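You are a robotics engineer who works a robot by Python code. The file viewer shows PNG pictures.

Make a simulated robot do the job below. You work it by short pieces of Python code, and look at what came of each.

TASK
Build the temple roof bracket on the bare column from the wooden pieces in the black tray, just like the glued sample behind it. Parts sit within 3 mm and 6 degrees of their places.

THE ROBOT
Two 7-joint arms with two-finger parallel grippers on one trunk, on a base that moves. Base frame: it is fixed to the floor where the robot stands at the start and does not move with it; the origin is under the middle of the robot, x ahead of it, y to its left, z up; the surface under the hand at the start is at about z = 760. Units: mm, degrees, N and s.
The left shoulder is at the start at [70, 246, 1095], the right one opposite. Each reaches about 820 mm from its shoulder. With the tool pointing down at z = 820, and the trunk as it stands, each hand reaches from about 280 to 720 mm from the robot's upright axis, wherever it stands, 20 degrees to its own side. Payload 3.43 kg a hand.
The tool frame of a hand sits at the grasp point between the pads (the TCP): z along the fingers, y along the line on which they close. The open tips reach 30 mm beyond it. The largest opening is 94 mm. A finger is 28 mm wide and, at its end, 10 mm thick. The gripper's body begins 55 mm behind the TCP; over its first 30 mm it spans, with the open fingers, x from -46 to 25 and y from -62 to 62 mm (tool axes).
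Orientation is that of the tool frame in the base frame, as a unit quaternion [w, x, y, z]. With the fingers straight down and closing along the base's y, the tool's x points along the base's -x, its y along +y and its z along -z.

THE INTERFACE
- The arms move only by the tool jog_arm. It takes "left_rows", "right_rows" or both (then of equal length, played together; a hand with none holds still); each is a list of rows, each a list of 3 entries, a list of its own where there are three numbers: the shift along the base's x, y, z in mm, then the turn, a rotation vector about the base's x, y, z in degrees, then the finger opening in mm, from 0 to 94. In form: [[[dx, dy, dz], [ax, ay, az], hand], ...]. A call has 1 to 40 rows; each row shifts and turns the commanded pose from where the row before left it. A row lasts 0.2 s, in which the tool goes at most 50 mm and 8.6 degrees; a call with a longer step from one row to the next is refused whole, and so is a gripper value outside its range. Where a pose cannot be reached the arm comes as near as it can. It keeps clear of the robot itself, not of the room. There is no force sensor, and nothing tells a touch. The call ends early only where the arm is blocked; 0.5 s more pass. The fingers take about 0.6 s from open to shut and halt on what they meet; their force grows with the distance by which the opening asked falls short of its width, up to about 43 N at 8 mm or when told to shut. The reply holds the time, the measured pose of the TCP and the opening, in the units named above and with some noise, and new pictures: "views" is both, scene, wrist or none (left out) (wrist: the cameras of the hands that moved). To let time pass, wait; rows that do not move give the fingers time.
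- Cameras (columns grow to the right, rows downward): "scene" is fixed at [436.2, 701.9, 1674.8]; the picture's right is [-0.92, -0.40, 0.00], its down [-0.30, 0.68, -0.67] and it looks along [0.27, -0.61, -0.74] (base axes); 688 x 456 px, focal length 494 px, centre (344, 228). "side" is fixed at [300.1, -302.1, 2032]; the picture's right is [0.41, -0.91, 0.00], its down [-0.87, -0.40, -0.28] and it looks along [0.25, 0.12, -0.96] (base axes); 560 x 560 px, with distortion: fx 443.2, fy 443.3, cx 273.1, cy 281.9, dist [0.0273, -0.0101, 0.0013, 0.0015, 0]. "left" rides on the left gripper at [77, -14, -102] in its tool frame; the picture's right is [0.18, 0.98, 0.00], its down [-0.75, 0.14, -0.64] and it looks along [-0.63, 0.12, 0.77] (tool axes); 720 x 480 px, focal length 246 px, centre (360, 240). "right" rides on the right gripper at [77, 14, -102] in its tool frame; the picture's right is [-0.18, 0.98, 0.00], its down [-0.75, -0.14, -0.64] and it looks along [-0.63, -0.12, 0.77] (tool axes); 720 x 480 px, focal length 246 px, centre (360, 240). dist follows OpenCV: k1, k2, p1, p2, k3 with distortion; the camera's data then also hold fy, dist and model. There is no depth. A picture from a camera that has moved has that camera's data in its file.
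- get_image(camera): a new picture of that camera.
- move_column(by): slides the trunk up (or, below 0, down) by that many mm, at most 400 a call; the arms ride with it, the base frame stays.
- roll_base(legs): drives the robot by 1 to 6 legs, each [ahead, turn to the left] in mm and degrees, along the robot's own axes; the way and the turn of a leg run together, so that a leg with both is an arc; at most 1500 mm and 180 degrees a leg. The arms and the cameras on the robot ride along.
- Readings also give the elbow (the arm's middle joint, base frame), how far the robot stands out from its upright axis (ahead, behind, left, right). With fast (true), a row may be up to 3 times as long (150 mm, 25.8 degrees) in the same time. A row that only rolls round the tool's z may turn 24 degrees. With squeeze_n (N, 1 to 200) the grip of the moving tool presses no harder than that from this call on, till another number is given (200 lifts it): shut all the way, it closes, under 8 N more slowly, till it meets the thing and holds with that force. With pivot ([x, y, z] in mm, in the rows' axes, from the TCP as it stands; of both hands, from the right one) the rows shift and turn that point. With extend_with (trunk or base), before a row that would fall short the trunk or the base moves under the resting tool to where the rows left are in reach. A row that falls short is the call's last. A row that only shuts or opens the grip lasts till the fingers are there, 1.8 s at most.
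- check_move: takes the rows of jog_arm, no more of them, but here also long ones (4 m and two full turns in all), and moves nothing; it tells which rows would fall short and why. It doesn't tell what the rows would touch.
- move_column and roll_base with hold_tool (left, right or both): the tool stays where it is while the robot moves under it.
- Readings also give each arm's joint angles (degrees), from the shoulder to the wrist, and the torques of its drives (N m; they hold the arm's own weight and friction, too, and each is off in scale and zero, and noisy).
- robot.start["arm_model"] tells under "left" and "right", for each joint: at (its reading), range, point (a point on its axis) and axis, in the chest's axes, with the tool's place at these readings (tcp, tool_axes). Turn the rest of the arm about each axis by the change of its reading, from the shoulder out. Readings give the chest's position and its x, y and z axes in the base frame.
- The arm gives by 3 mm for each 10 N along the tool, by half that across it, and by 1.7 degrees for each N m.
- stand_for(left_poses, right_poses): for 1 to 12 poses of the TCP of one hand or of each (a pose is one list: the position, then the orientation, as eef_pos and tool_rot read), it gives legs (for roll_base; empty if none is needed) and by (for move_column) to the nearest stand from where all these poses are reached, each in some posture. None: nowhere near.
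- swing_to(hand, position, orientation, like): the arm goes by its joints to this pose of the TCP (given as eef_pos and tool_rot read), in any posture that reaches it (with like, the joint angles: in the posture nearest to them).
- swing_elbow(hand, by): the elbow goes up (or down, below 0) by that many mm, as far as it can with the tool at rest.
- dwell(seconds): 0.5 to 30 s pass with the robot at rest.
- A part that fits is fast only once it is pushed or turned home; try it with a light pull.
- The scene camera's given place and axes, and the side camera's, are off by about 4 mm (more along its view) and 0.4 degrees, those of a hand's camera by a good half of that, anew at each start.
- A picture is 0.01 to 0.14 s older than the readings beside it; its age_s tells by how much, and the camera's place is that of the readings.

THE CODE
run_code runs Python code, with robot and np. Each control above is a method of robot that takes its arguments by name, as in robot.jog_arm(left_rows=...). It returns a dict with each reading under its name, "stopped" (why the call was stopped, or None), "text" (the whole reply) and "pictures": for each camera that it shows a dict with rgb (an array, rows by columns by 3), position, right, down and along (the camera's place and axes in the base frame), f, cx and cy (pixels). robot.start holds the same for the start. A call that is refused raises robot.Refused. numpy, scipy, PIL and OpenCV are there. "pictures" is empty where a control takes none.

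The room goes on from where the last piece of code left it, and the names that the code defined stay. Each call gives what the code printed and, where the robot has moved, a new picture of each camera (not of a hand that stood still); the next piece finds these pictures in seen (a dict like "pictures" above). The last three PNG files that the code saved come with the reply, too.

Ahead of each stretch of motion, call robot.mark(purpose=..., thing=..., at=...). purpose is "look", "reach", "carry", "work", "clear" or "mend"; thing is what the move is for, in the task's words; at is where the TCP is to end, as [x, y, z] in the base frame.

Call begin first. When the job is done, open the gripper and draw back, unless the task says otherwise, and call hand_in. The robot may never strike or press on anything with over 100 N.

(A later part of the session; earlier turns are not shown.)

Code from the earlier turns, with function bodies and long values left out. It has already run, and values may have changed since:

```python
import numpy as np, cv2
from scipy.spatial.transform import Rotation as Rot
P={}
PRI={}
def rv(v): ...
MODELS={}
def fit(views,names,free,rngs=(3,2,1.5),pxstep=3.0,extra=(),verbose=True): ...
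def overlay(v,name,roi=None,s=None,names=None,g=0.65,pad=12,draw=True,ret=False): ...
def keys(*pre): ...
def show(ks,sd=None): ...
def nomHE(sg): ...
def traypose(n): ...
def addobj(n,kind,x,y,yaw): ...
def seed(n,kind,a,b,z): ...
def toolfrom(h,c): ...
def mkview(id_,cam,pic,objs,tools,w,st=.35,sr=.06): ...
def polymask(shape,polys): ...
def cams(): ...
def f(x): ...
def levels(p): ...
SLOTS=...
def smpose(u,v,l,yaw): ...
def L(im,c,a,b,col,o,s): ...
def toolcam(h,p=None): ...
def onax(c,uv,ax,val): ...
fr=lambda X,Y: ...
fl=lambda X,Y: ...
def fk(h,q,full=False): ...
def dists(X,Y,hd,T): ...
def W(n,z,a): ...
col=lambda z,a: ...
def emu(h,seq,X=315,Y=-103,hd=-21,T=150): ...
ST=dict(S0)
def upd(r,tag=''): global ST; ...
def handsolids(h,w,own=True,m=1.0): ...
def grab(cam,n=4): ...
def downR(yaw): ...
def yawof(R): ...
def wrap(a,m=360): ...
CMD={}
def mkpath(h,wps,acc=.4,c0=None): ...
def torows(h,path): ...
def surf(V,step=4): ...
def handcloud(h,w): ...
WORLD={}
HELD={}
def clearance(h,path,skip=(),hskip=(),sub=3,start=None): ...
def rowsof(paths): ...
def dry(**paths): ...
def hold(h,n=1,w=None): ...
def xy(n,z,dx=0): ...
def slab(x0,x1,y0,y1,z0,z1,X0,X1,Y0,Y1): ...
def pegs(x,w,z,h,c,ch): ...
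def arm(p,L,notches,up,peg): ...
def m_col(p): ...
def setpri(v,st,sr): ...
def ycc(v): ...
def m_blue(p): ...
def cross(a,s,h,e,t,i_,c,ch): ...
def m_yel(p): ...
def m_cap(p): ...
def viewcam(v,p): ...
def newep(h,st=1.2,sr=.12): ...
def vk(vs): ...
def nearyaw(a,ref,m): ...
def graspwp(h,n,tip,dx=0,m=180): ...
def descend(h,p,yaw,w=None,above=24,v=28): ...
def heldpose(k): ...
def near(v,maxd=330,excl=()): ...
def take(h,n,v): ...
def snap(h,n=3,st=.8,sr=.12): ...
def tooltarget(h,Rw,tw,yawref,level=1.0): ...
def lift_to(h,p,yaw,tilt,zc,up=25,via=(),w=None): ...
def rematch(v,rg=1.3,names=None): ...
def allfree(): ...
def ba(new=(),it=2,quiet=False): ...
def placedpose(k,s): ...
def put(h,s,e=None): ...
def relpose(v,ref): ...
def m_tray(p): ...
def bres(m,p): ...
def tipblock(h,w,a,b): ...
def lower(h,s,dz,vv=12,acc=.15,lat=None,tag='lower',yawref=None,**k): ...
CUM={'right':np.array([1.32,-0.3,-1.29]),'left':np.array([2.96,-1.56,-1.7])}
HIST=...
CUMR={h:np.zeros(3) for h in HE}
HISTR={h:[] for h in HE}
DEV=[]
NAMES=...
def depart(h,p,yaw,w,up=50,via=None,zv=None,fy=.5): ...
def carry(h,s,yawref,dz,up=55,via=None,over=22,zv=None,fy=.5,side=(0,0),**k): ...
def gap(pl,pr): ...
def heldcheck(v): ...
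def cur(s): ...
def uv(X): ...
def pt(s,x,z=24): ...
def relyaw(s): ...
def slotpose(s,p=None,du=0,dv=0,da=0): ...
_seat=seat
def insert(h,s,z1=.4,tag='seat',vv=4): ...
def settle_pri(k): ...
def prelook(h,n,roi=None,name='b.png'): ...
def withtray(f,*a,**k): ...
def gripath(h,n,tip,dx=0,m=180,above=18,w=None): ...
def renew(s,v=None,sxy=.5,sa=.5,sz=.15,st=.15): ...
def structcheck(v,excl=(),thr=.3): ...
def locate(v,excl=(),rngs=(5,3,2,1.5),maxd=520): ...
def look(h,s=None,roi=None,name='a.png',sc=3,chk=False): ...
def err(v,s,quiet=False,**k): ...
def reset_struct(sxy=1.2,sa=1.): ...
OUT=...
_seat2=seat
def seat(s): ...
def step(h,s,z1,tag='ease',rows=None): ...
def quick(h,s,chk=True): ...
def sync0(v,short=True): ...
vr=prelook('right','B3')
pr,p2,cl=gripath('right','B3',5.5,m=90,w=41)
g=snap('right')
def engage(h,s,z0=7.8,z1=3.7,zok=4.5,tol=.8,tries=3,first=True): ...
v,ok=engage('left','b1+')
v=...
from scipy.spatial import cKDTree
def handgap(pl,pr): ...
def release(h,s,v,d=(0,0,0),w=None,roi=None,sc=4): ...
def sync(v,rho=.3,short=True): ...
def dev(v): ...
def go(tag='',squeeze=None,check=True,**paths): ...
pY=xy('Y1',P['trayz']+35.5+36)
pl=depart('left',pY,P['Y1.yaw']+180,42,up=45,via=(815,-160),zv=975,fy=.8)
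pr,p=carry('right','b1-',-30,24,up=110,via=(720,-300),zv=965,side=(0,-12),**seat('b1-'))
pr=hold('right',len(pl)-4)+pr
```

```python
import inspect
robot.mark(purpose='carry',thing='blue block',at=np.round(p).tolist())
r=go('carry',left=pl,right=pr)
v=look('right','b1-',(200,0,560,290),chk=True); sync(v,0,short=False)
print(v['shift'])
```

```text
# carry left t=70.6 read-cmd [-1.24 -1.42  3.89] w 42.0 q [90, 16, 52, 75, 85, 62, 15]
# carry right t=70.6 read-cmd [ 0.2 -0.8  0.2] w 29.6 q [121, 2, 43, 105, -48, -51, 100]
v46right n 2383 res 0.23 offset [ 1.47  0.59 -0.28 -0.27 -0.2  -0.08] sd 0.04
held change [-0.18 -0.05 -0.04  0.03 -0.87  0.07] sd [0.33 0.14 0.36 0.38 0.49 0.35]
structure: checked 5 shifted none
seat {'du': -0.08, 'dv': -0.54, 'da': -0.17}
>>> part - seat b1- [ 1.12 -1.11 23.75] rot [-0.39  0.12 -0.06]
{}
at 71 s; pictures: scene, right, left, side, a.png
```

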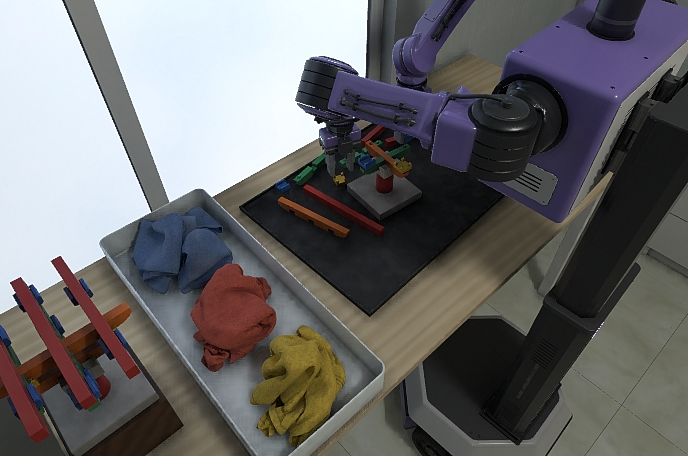

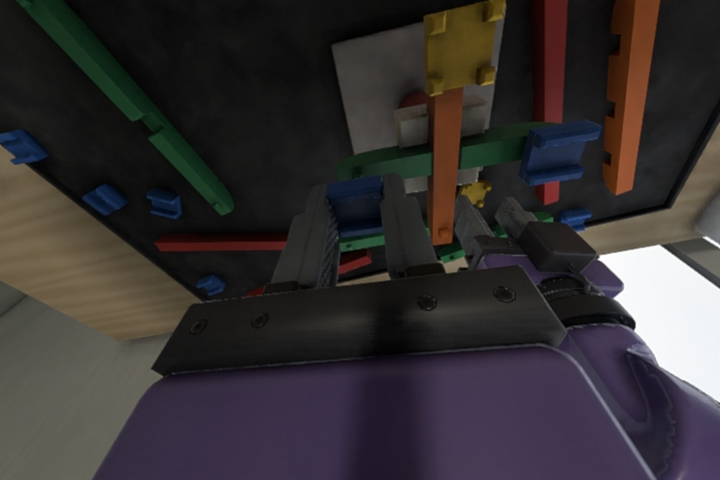

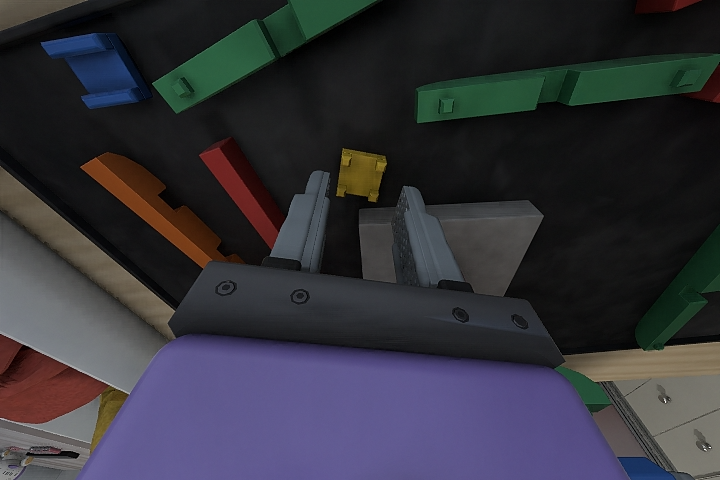

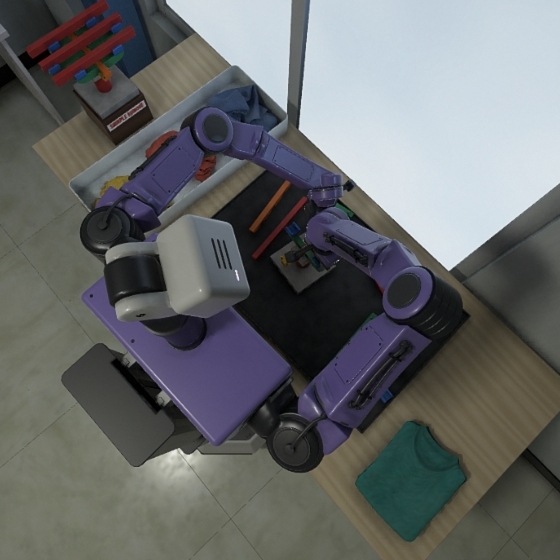

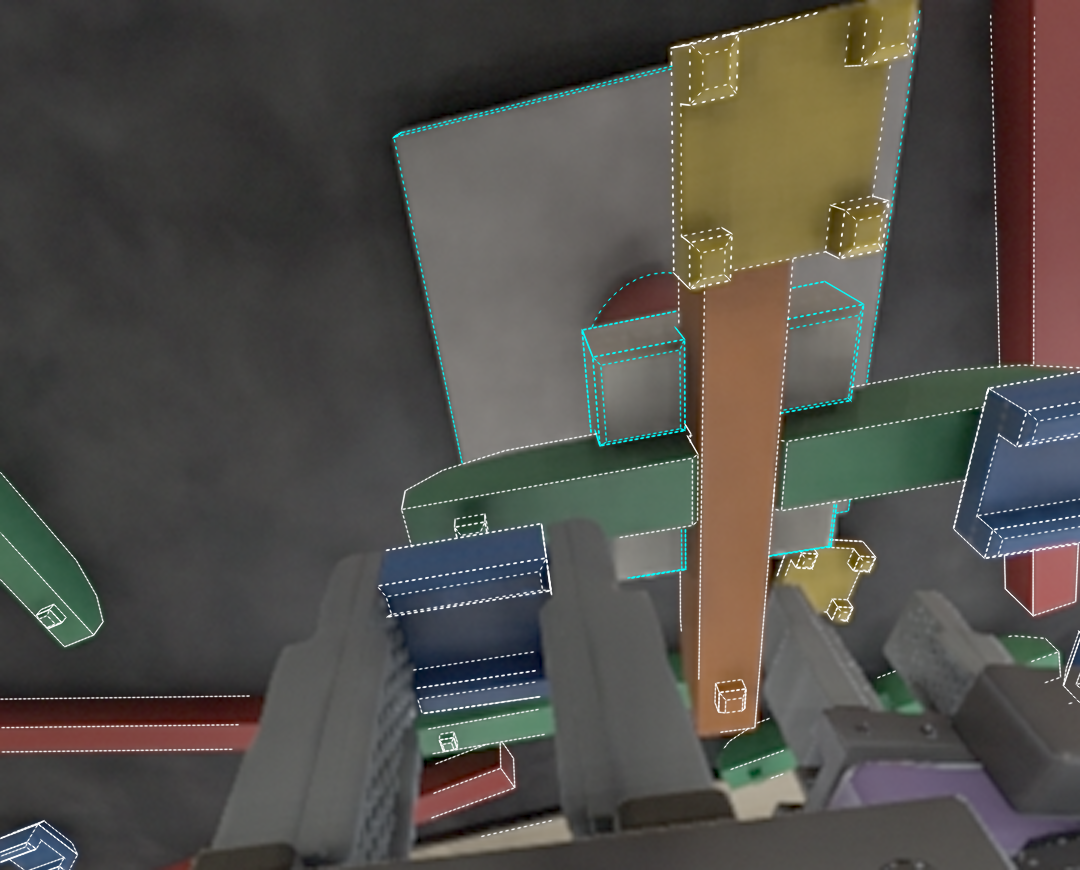

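```python
v,ok=engage('right','b1-'); print(ok)
if ok: v=release('right','b1-',v)
```

```text
# lower right t=71.9 read-cmd [-0.38  0.45 -0.31] w 29.6
v47right n 2248 res 0.22 offset [ 0.02  0.48 -0.57  0.13 -0.07  0.01] sd 0.03
dev [ 0.02  0.48 -0.57]
>>> part - seat b1- [0.52 0.23 7.23] rot [ 0.   -0.15  0.01]
step [-0.02 -0.2  -3.89]
# ease right t=72.8 read-cmd [-0.98 -1.85  1.59] w 29.6
v48right n 2282 res 0.23 offset [ 0.6  -0.86  0.97  0.17 -0.08  0.01] sd 0.03
dev [ 0.59 -0.71  0.77]
structure: checked 5 shifted none
>>> part - seat b1- [-0.33 -0.94  4.66] rot [ 0.02 -0.18  0.01]
step [-0.25  0.42 -0.49]
# ease right t=73.4 read-cmd [-0.98 -1.35  0.69] w 29.6
v49right n 2258 res 0.24 offset [-0.43 -0.3  -0.34  0.15 -0.09  0.01] sd 0.03
dev [-0.25 -0.54 -0.09]
structure: checked 5 shifted none
>>> part - seat b1- [-0.37  0.22  3.35] rot [-0.01 -0.17  0.01]
True
# open right t=74.0 read-cmd [-0.88 -1.35  0.49] w 38.8
v50right n 2213 res 0.25 offset [-0.34 -0.3  -0.47  0.14 -0.08  0.01] sd 0.03
v50right n 421 of 485 med 0.26 | 
FREE FIT [-0.33 -0.51  0.11 -0.4  -0.2  -0.33]
structure: checked 5 shifted {'o1': array([-0.3 ,  0.03,  0.01,  0.  ,  0.05,  0.02])}
PLACED b1- [-0.33 -0.49  0.02 -0.02 -0.01 -0.44]
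at 74 s; pictures: scene, right, side
```

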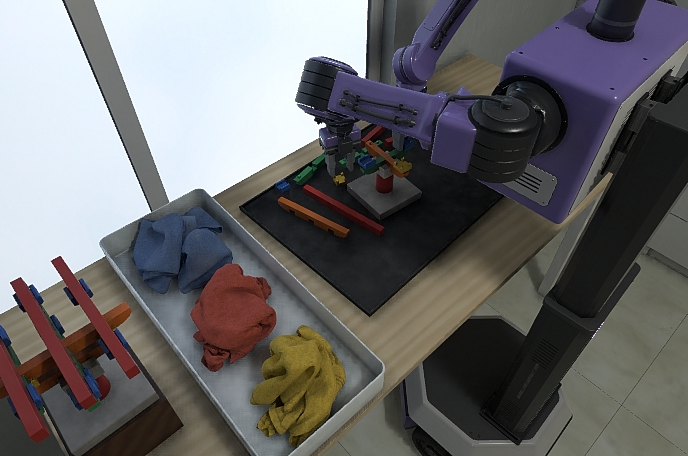

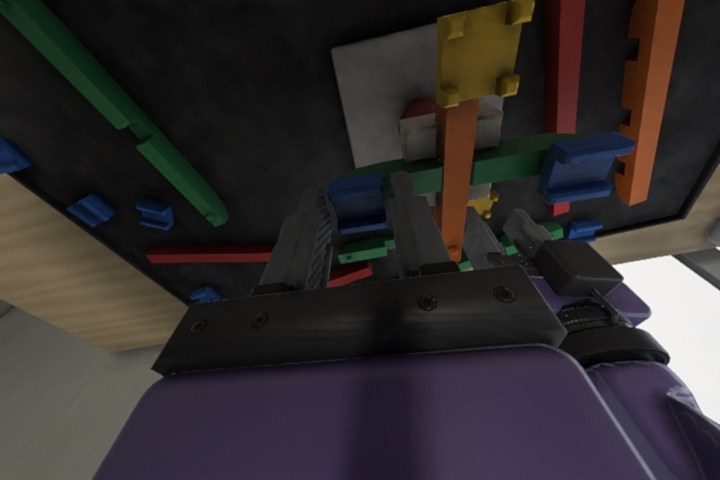

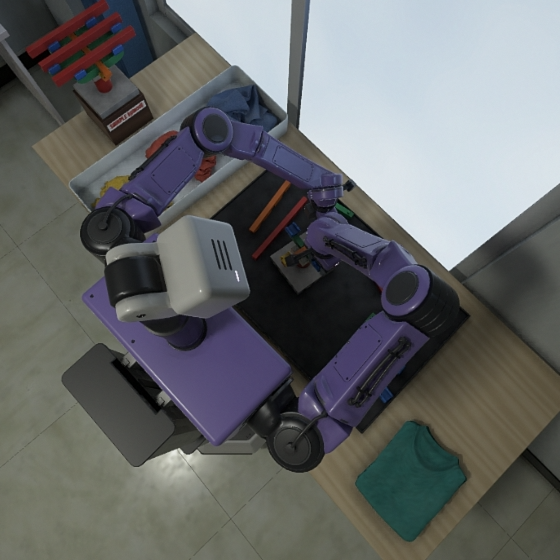

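```python
v=prelook('left','Y1'); sync(v,0,short=False)
pl,pY,cl=gripath('left','Y1',5.5,m=90,w=41)
print(CMD['left']['p'],CMD['left']['yaw'],pY,len(pl))
pg,yg=graspwp('right','GL',4); print(pg,yg,[P['GL.'+a] for a in('x','y','yaw')])
print(SLOTS['gl'],SLOTS['y-'])
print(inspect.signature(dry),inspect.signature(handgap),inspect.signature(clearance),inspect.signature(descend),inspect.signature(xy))
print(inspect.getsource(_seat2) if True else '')
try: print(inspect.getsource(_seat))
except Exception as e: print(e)
print(OUT)
```

```text
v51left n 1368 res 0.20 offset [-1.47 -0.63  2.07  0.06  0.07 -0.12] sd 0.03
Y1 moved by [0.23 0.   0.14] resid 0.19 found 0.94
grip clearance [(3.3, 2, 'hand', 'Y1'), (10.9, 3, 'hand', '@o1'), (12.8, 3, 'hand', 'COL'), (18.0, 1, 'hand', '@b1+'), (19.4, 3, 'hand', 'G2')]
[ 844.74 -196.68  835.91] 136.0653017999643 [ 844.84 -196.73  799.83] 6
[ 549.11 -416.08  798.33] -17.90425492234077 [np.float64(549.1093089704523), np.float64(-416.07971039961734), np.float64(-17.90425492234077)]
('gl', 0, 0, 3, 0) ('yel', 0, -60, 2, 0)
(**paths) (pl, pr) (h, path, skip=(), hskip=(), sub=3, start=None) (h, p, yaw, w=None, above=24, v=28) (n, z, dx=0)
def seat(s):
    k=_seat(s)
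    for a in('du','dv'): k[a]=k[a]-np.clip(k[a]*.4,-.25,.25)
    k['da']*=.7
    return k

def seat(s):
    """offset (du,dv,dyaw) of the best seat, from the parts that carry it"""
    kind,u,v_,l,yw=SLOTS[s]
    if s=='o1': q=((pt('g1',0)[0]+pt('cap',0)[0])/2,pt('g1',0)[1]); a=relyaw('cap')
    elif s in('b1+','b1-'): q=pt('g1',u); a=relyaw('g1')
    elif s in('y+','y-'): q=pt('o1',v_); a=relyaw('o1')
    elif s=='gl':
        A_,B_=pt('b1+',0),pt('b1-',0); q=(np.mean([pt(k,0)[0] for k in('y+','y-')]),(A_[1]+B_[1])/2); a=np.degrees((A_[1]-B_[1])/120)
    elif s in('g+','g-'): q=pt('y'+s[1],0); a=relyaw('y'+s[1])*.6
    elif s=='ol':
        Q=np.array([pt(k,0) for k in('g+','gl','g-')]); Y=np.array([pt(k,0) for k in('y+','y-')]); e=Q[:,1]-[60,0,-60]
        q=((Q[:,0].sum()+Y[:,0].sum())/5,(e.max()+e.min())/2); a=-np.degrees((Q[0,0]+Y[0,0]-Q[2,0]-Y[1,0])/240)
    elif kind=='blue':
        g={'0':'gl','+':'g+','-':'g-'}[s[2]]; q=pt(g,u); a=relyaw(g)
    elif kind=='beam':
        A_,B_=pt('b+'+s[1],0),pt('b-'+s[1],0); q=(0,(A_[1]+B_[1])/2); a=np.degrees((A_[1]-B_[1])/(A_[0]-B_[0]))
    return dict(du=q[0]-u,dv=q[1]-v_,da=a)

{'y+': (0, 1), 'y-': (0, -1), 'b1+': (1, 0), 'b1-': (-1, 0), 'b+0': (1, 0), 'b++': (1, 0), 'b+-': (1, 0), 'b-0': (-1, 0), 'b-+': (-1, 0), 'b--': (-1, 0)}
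at 74 s; pictures: none, as the robot has not moved
```

```python
pr=depart('right',pg+[0,0,36],yg,29,up=45,zv=945)
print(len(pr),withtray(clearance,'right',pr)); 
n=max(len(pl),len(pr)); print(handgap(pl,pr)); print(dry(left=pl,right=pr))
```

```text
10 [(2.4, 0, 'hand', '@b1-'), (12.0, 0, 'hand', '@g1'), (16.1, 9, 'hand', 'GL'), (17.9, 0, 'hand', '@y+'), (21.0, 0, 'hand', '@o1'), (23.7, 0, 'hand', '@cap')]
[41, 48, 72, 112, 147, 178, 209, 234, 245, 245]
{'left': 10, 'right': 10} every row is in reach
True
at 74 s; pictures: scene, side
```

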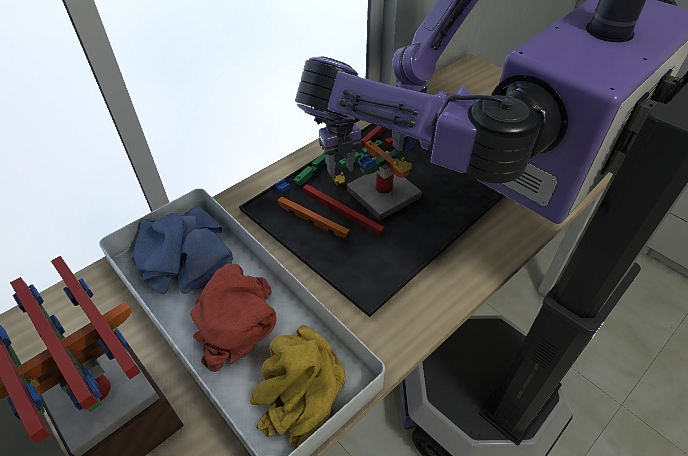

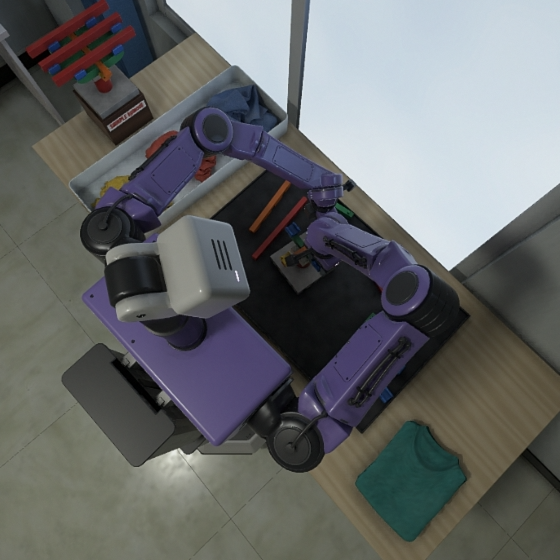

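```python
print([ (np.round(a['p']).astype(int).tolist(),round(float(a['w']),1)) for a in pr])
robot.mark(purpose='reach',thing='yellow block',at=np.round(pY).tolist())
r=go('grip',squeeze=18,left=pl,right=pr)
g=snap('left'); take('left','Y1',g); ba([g],quiet=True); sync(g,0)
v=prelook('right','GL'); sync(v,0,short=False)
```

```text
[([691, -254, 939], 39.0), ([691, -254, 960], 39.0), ([673, -274, 969], 36.4), ([645, -306, 956], 32.7), ([620, -336, 936], 30.2), ([596, -363, 911], 29.1), ([574, -387, 882], 29.0), ([557, -407, 859], 29.0), ([549, -416, 841], 29.0), ([549, -416, 834], 29.0)]
# grip left t=76.6 read-cmd [-0.54  0.53  1.17] w 29.5 q [84, 14, 51, 68, 85, 60, 13]
# grip right t=76.6 read-cmd [-1.61 -1.02  1.17] w 29.7 q [114, 23, 16, 124, -104, -30, 104]
v52left n 1247 res 0.22 offset [ 0.65  1.53 -0.3   0.15  0.16 -0.19] sd 0.02
as it lay, in tool frame [ 0.73  1.55 35.2 ] yaw 0.1934649748116044
v52left n 180 of 189 med 0.20 | 
hY1.x=1.34(0.14)  hY1.y=-0.08(0.13)  hY1.z=35.16(0.21)  hY1.a=-0.02(0.33)  hY1.b=0.07(0.22)  hY1.c=-180.04(0.24)
v53right n 833 res 0.21 offset [-1.25  0.01 -1.62  0.01 -0.02 -0.05] sd 0.11
GL moved by [-0.22 -0.28  0.02] resid 0.10 found 0.57
at 77 s; pictures: scene, right, left, side
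```

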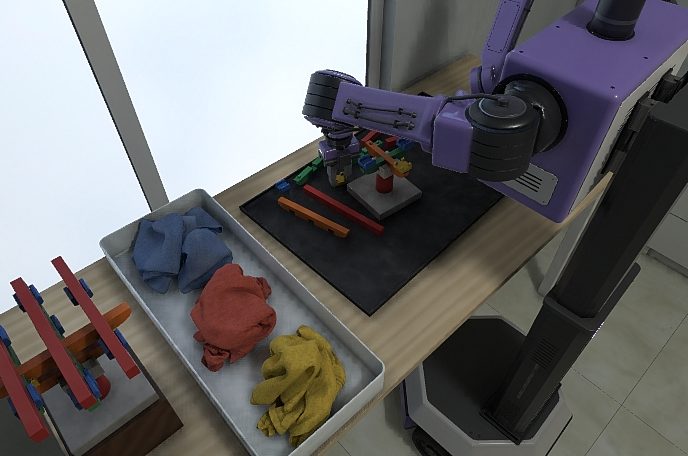

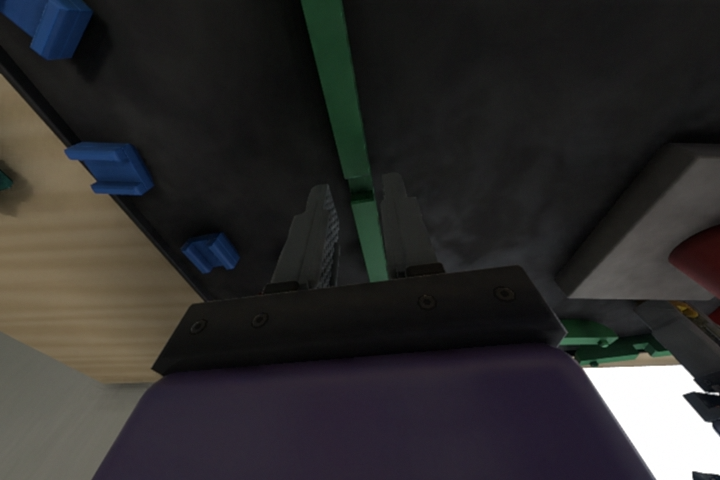

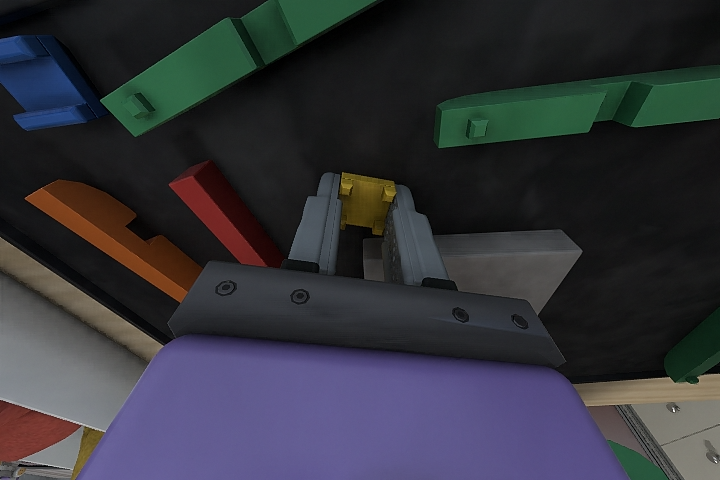

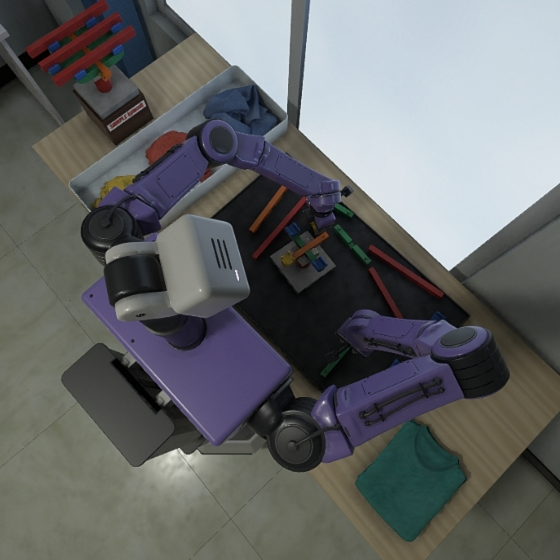

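```python
pl,p=carry('left','y-',150,24,up=115,over=18,**seat('y-'))
print(len(pl),p,withtray(clearance,'left',pl))
pr,pg,cl=gripath('right','GL',4,w=29)
print(handgap(pl,pr)); print(dry(left=pl,right=pr))
overlay(v,'a.png',(200,0,560,290),2,g=.45)
```

```text
9 [ 772.23 -231.75  927.25] [(11.0, 1, 'hand', '@o1'), (14.1, 0, 'hand', 'COL'), (18.0, 8, 'part', '@o1'), (18.3, 1, 'part', 'COL'), (18.5, 0, 'hand', '@b1+'), (21.7, 1, 'part', 'G2'), (24.4, 1, 'hand', 'G2')]
grip clearance [(7.8, 1, 'hand', 'GL')]
[246, 246, 246, 246, 240, 221, 190, 173, 173]
{'left': 9, 'right': 9} every row is in reach
True
at 77 s; pictures: scene, side, a.png
```

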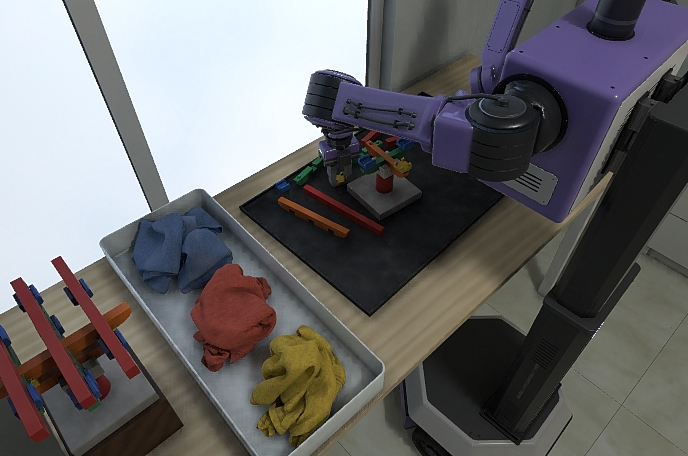

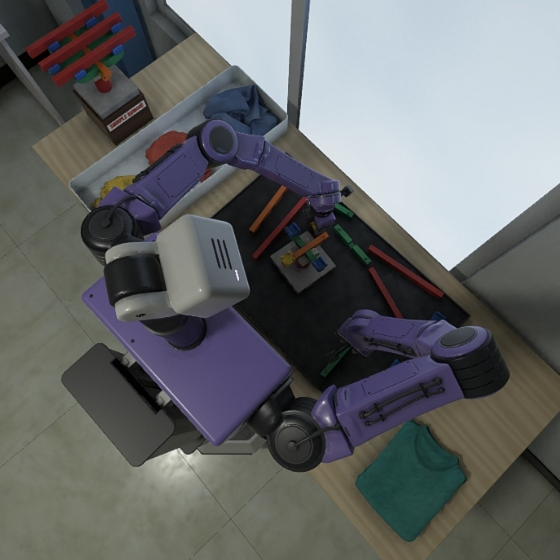

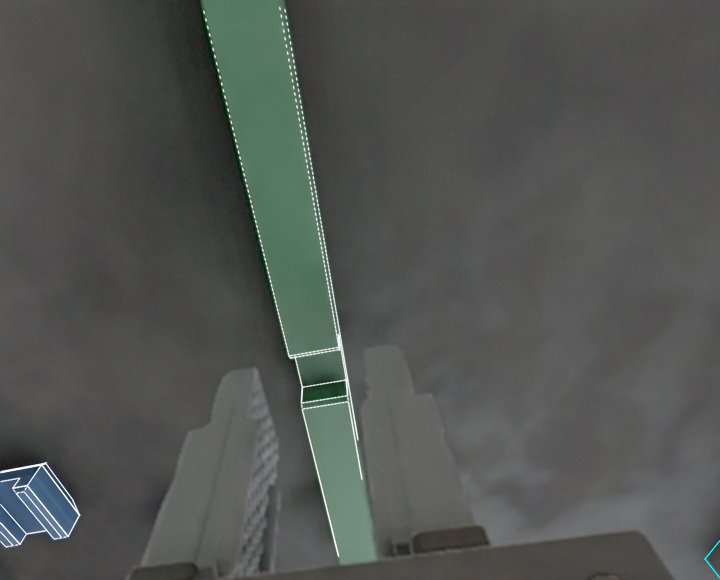

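```python
robot.mark(purpose='carry',thing='yellow block',at=np.round(p).tolist())
r=go('carry',squeeze=22,left=pl,right=pr)
g=snap('right'); take('right','GL',g); ba([g],quiet=True); sync(g,0)
v=look('left','y-',(200,0,560,290),chk=True); sync(v,0,short=False)
```

```text
# carry left t=78.8 read-cmd [-0.33  0.45  2.95] w 29.5 q [105, 17, 57, 94, 84, 71, 40]
# carry right t=78.8 read-cmd [-0.5  -0.98 -1.38] w 15.4 q [106, 22, 18, 119, -109, -30, 107]
v54right n 696 res 0.23 offset [ 0.53 -0.08 -1.47 -0.06  0.02 -0.02] sd 0.13
as it lay, in tool frame [ 0.53 -0.05 32.53] yaw 0.017333883775169312
v54right n 95 of 143 med 0.11 | 
hGL.x=0.80(0.29)  hGL.y=-0.26(0.17)  hGL.z=32.40(0.22)  hGL.a=-0.00(0.38)  hGL.b=0.11(0.22)  hGL.c=-0.09(0.08)
v55left n 1303 res 0.15 offset [-0.06  0.48  0.72 -0.07  0.   -0.19] sd 0.08
held change [ 0.01 -0.09  0.31 -0.03  0.77 -0.17] sd [0.24 0.14 0.33 0.38 0.49 0.25]
structure: checked 2 shifted none
seat {'du': -0.41, 'dv': -0.55, 'da': -0.37}
>>> part - seat y- [ 0.41  0.21 24.59] rot [-0.09  0.04 -0.2 ]
at 79 s; pictures: scene, right, left, side, a.png
```

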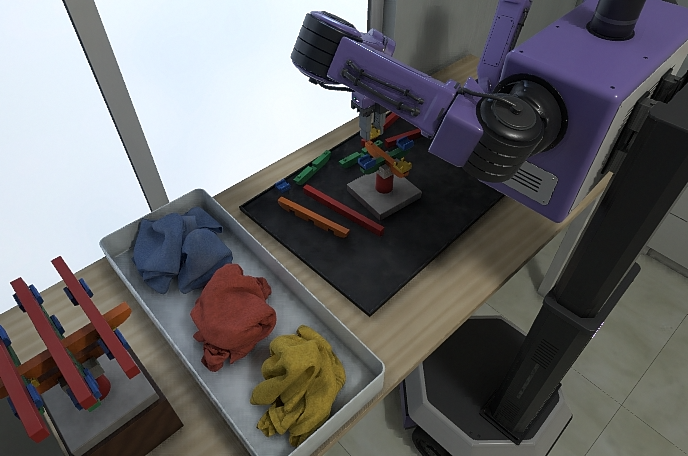

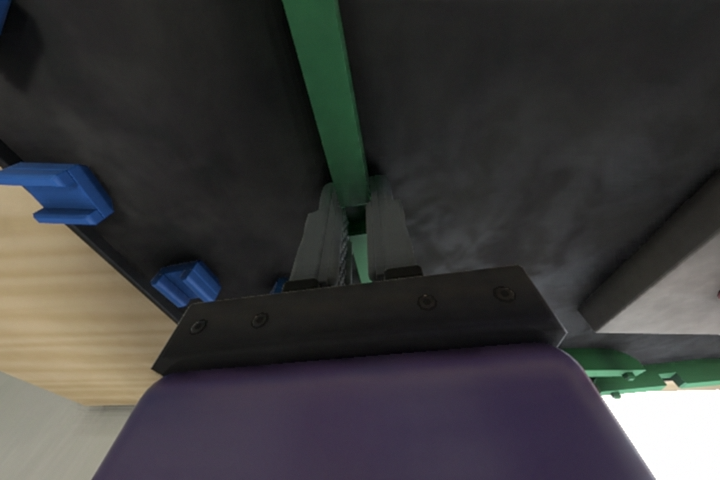

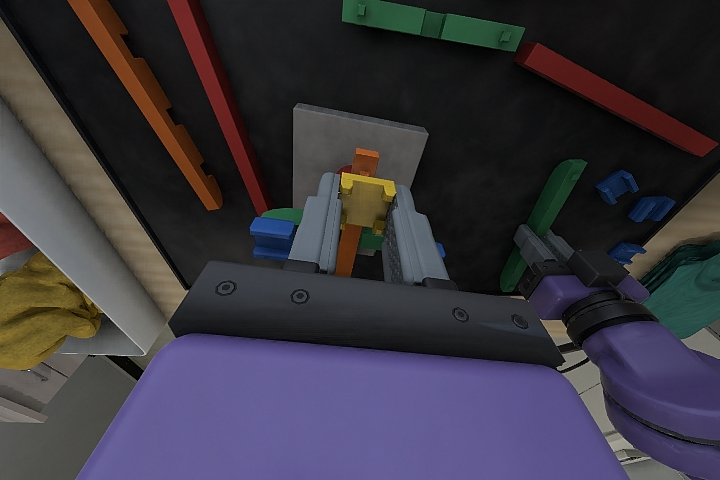

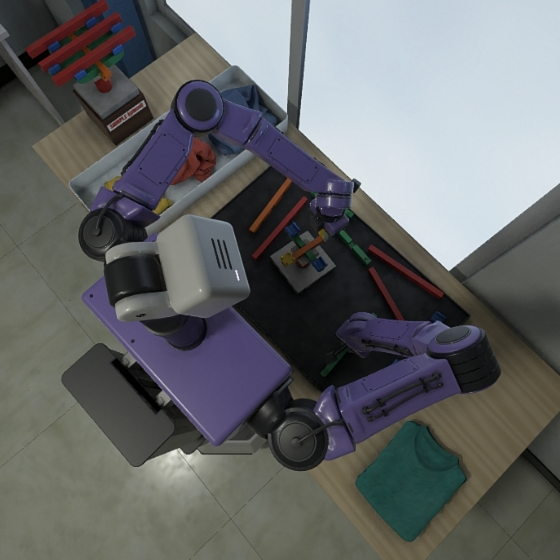

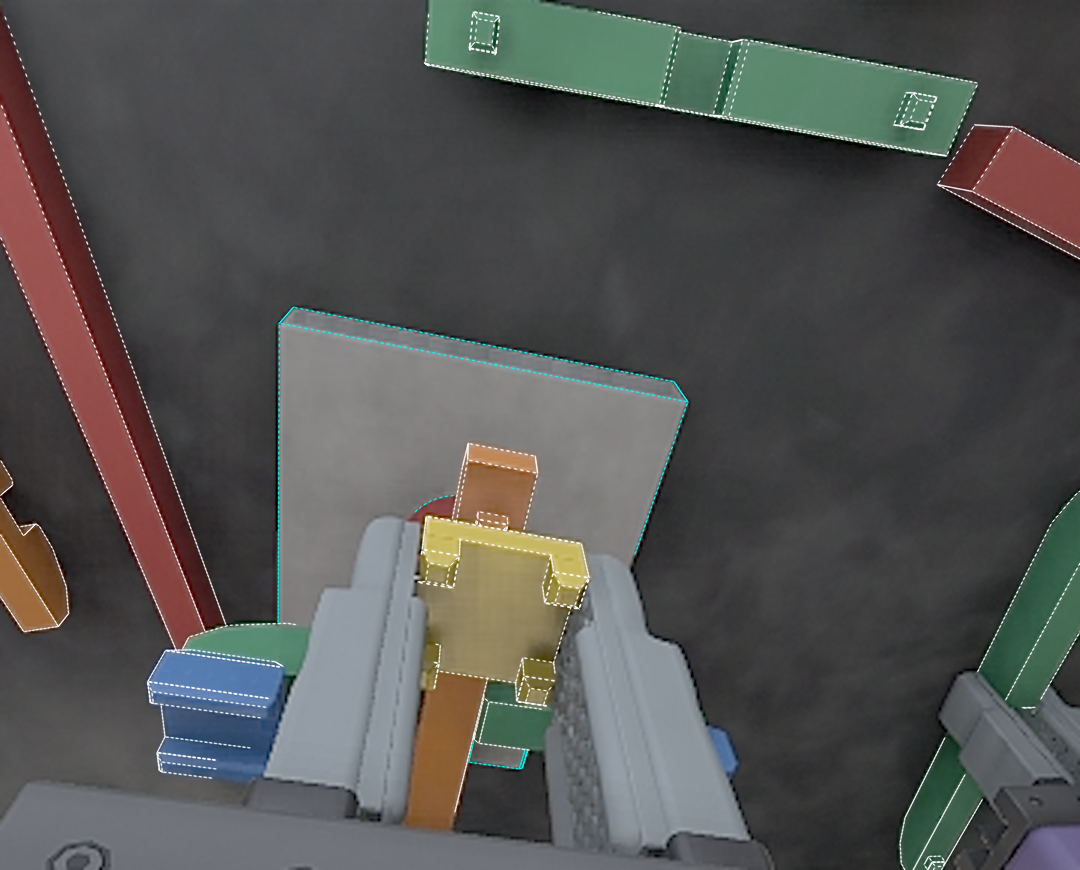

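```python
v,ok=engage('left','y-'); print(ok)
if ok: v=release('left','y-',v)
```

```text
# lower left t=80.2 read-cmd [ 0.38 -1.3   4.  ] w 29.5
v56left n 1284 res 0.14 offset [ 0.18 -0.13  1.14 -0.12 -0.13 -0.27] sd 0.07
dev [ 0.18 -0.13  1.14]
>>> part - seat y- [-0.06 -0.33  8.94] rot [-0.17  0.04 -0.27]
step [-0.07  0.05 -4.57]
# ease left t=81.1 read-cmd [ 0.48 -1.2   1.  ] w 29.5
v57left n 1279 res 0.12 offset [ 0.49 -0.4   0.62 -0.09 -0.11  0.24] sd 0.07
dev [ 0.55 -0.45  0.98]
structure: checked 2 shifted none
>>> part - seat y- [-0.11 -0.71  4.32] rot [-0.14  0.03  0.24]
True
# open left t=81.6 read-cmd [ 0.68 -1.3   0.8 ] w 38.7
v58left n 1347 res 0.14 offset [ 0.63 -0.45  0.42 -0.1  -0.12  0.24] sd 0.07
v58left n 463 of 491 med 0.22 | 
FREE FIT [-0.57  0.39 -0.96 -0.02  0.03 -0.39]
structure: checked 4 shifted {'g1': array([-0.35, -0.07, -0.  ,  0.01, -0.03, -0.05])}
PLACED y- [-0.53 -0.04 -0.08 -0.03 -0.   -0.4 ]
at 82 s; pictures: scene, left, side
```

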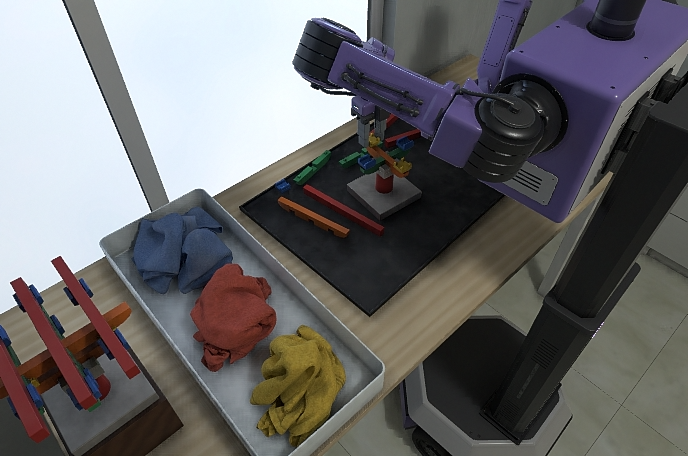

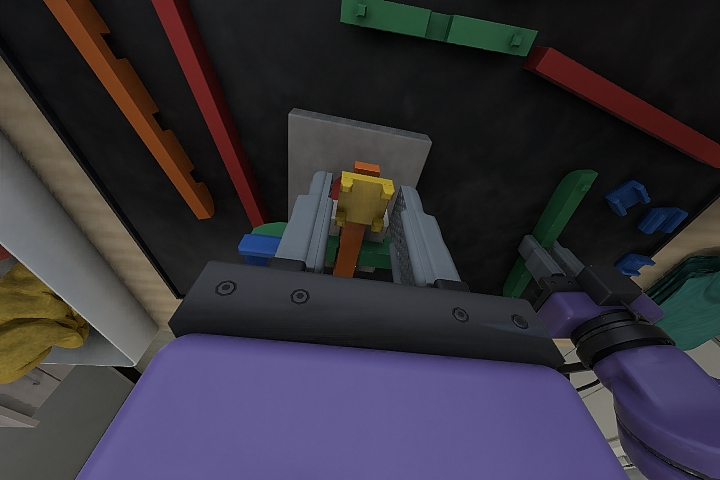

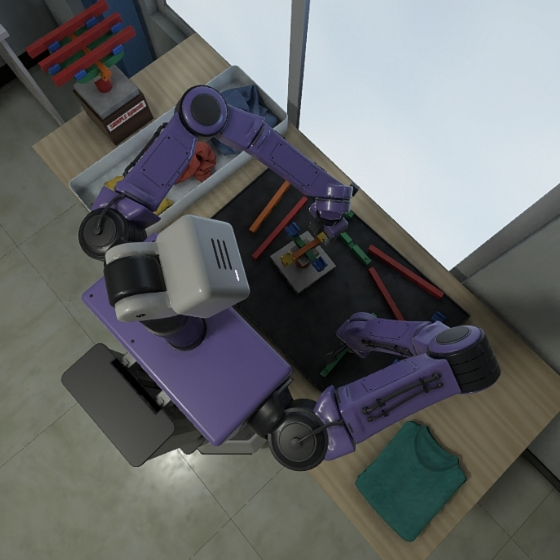

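```python
pg,yg=graspwp('left','G1',11); print(pg,yg)
pl=depart('left',pg+[0,0,32],yg,29,up=42,zv=965)
print(len(pl),withtray(clearance,'left',pl))
print(seat('gl'))
pr,p=carry('right','gl',60,26,up=70,over=16,fy=.45,**seat('gl'))
print(len(pr),p,withtray(clearance,'right',pr))
print([ (np.round(a['p']).astype(int).tolist(),round(float(a['yaw']))) for a in pr])
print(handgap(pl,pr)); print(dry(left=pl,right=pr))
```

```text
[ 931.57 -208.44  805.74] 79.14840934896615
13 [(2.9, 0, 'hand', '@y-'), (12.6, 0, 'hand', '@o1'), (16.4, 0, 'hand', '@b1+'), (19.1, 12, 'hand', 'G1'), (24.3, 0, 'hand', '@cap')]
{'du': np.float64(0.03721271929664456), 'dv': np.float64(-0.6075149341079538), 'da': np.float64(-0.2723066918220967)}
15 [ 721.51 -202.2   939.96] [(14.5, 7, 'part', '@b1-'), (17.8, 14, 'part', '@b1+')]
[([549, -416, 805], -18), ([549, -416, 826], -18), ([550, -415, 856], -18), ([563, -399, 887], -12), ([582, -375, 912], -4), ([601, -351, 936], 3), ([620, -329, 955], 11), ([637, -307, 969], 19), ([654, -286, 977], 27), ([670, -266, 981], 34), ([686, -247, 982], 42), ([701, -227, 982], 50), ([714, -212, 982], 56), ([721, -203, 973], 60), ([722, -202, 966], 60)]
[170, 170, 179, 175, 159, 140, 114, 92, 86, 92, 94, 103, 103, 93, 91]
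{'left': 15, 'right': 15} every row is in reach
True
at 82 s; pictures: scene, side
```

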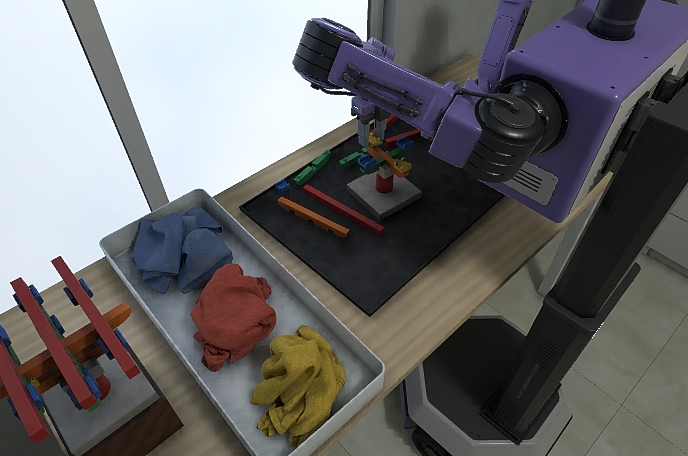

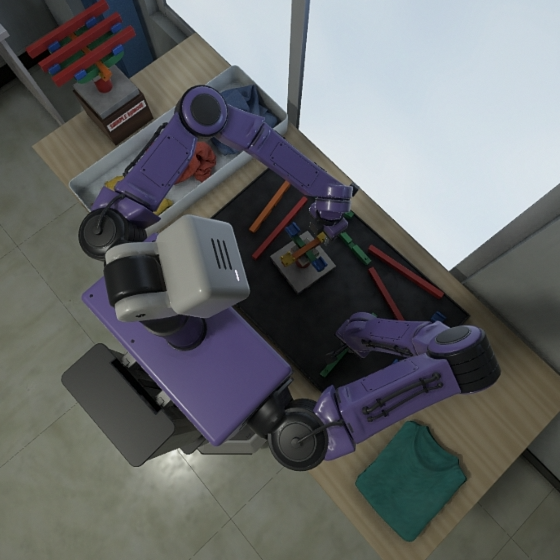

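```python
pr,p=carry('right','gl',60,26,up=110,over=16,fy=.45,**seat('gl'))
cl=withtray(clearance,'right',pr); print(len(pr),p,cl,handgap(pl,pr)); assert cl[0][0]>16
robot.mark(purpose='carry',thing='long green arm',at=np.round(p).tolist())
r=go('carry',left=pl,right=pr)
vl=prelook('left','G1'); sync(vl,0,short=False)
v=look('right','gl',(200,0,560,290),chk=True); sync(v,0,short=False)
```

```text
16 [ 721.51 -202.2   939.96] [(17.8, 15, 'part', '@b1+'), (18.0, 15, 'part', '@b1-')] [169, 170, 180, 194, 195, 180, 151, 122, 106, 102, 99, 97, 102, 103, 93, 91]
# carry left t=85.4 read-cmd [-1.47 -2.06  0.76] w 29.3 q [82, 6, 55, 42, 92, 71, -67]
# carry right t=85.4 read-cmd [-0.91 -2.3   1.94] w 15.4 q [111, 2, 56, 95, -50, -67, 18]
v59left n 530 res 0.13 offset [-0.37 -0.94  0.13 -0.02 -0.18 -0.03] sd 0.11
G1 moved by [0.19 0.11 0.02] resid 0.12 found 0.79
v60right n 1404 res 0.25 offset [-1.16 -0.56  1.38 -0.06  0.03  0.03] sd 0.07
held change [-0.48 -0.1   0.09 -0.13 -0.24 -0.22] sd [0.35 0.11 0.41 0.21 0.58 0.11]
structure: checked 5 shifted {'o1': array([-0.51,  0.05, -0.02,  0.11,  0.02,  0.09])}
seat {'du': 0.05, 'dv': -0.59, 'da': -0.3}
>>> part - seat gl [-1.02  0.8  27.36] rot [ 0.16  0.12 -0.01]
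at 85 s; pictures: scene, right, left, side, a.png
```

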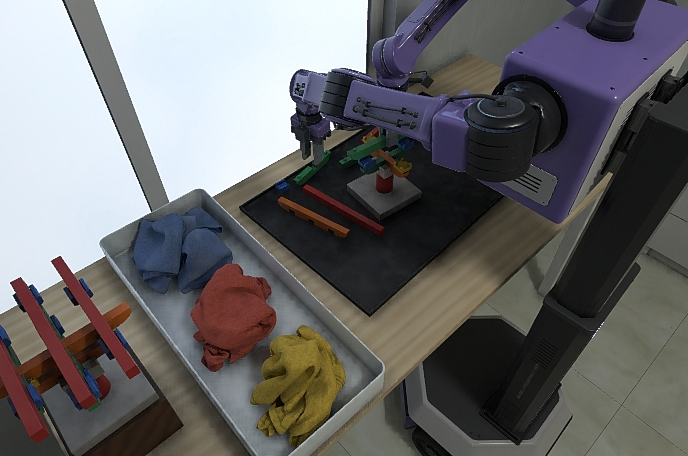

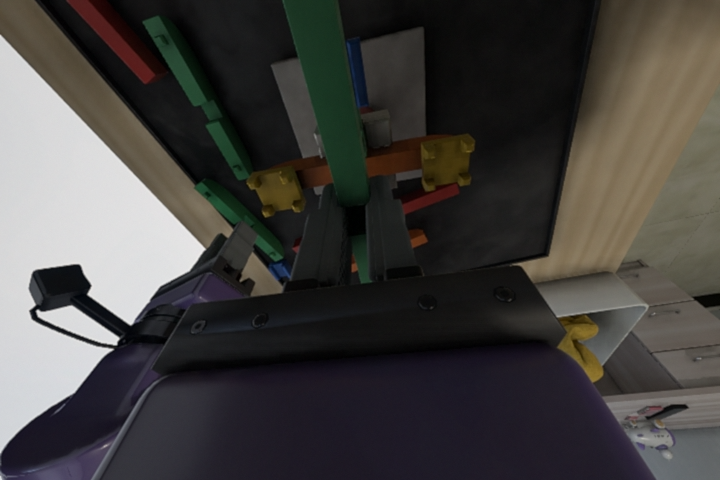

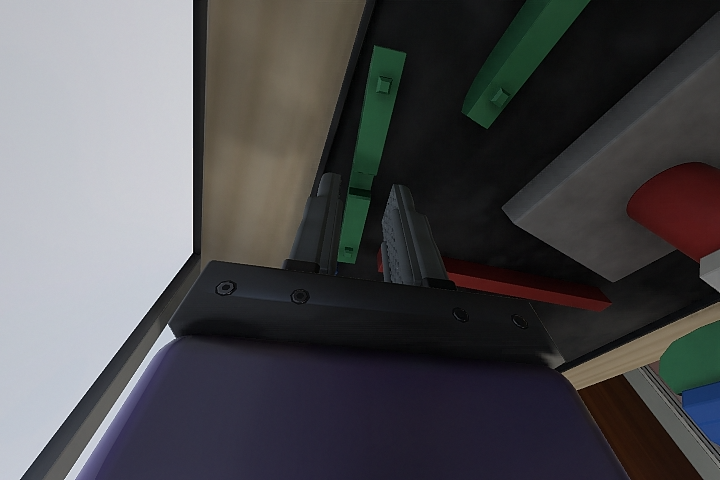

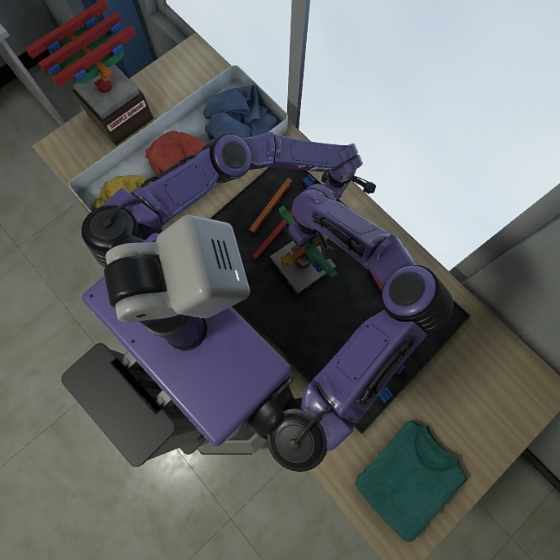

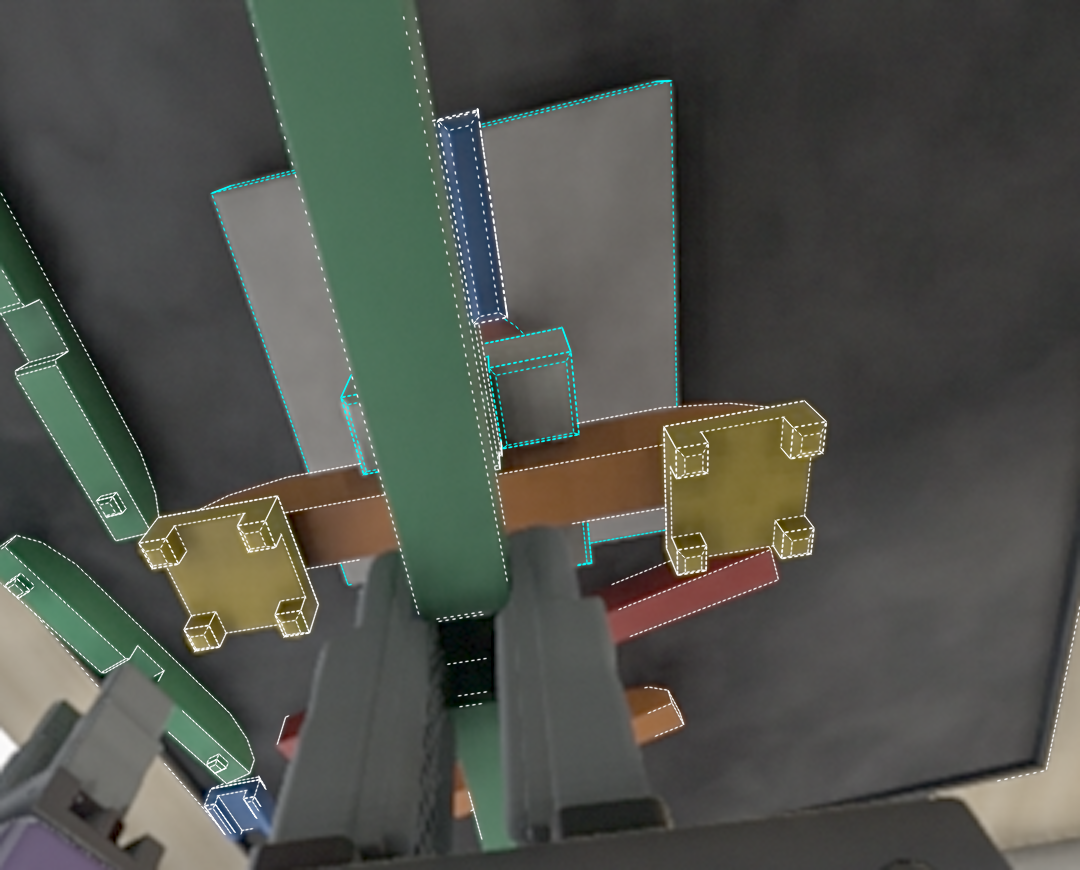

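```python
def report():
    for s in SLOTS:
        if '@'+s in WORLD: print('%-4s'%s,np.round([P['@'+s+'.'+a] if '@'+s+'.'+a in P else np.nan for a in 'xyzabc'],2) if '@'+s+'.x' in P else np.round([P[k] for k in keys('@'+s+'.')],2))
report()
lower('right','gl',10.5,**seat('gl')); v=quick('right','gl'); sync(v,.35)
```

```text
cap  [-0.43  0.34 -0.05 -0.02  0.07  0.06]
g1   [ 0.    0.5  -0.07 -0.38 -0.14 -0.04]
o1   [ 0.29  0.02  0.03 -0.02 -0.05 -0.07]
b1+  [ 0.27 -1.19  0.04  0.23  0.2  -0.17]
b1-  [-0.39 -0.44 -0.   -0.1  -0.02 -0.39]
y+   [ 0.65 -0.11  0.09  0.06 -0.   -0.4 ]
y-   [-0.48 -0.04 -0.03 -0.01  0.   -0.52]
# lower right t=86.6 read-cmd [ 0.61 -0.44  2.17] w 15.4
v61right n 1496 res 0.24 offset [ 0.46  0.22  1.12  0.17 -0.19 -0.01] sd 0.06
dev [0.46 0.22 1.12]
structure: checked 5 shifted {'o1': array([-0.56,  0.06, -0.01,  0.08,  0.05,  0.1 ])}
>>> part - seat gl [ 0.56 -0.33 11.62] rot [-0.08 -0.24 -0.01]
at 87 s; pictures: scene, right, side
```

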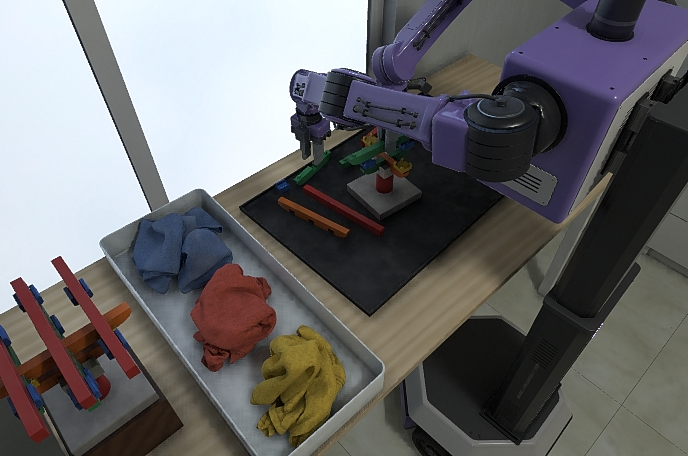

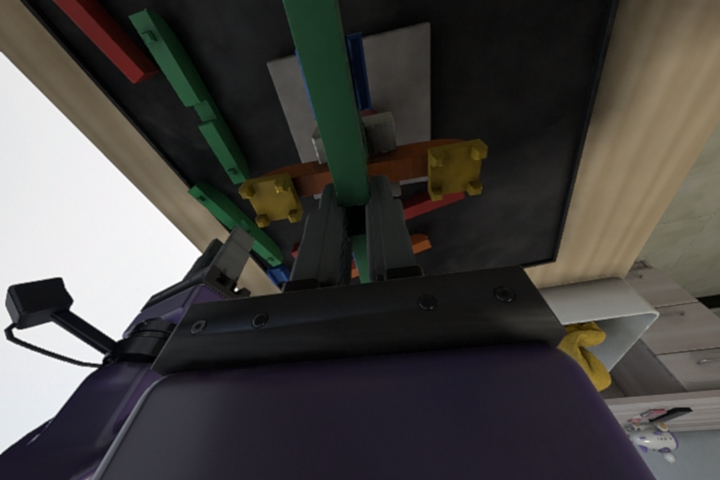

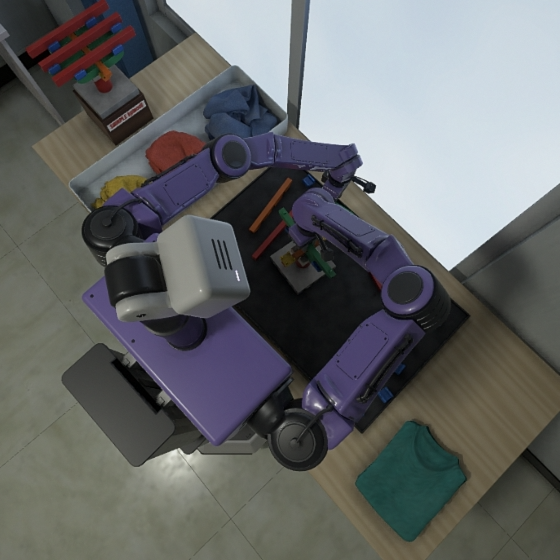

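```python
step('right','gl',5.0,rows=3); v=quick('right','gl'); sync(v,.35)
print(v['shift'])
```

```text
step [-0.19 -0.06 -5.94]
# ease right t=87.5 read-cmd [ 0.21  0.26 -0.03] w 15.4
v62right n 1541 res 0.24 offset [ 0.52  0.1  -0.33  0.16 -0.2  -0.03] sd 0.05
dev [0.67 0.19 0.04]
structure: checked 5 shifted {'o1': array([-0.4 ,  0.07, -0.03,  0.01,  0.03,  0.1 ])}
>>> part - seat gl [ 0.49 -0.45  4.68] rot [-0.09 -0.24 -0.03]
{'o1': array([-0.4 ,  0.07, -0.03,  0.01,  0.03,  0.1 ])}
at 87 s; pictures: scene, right, side
```

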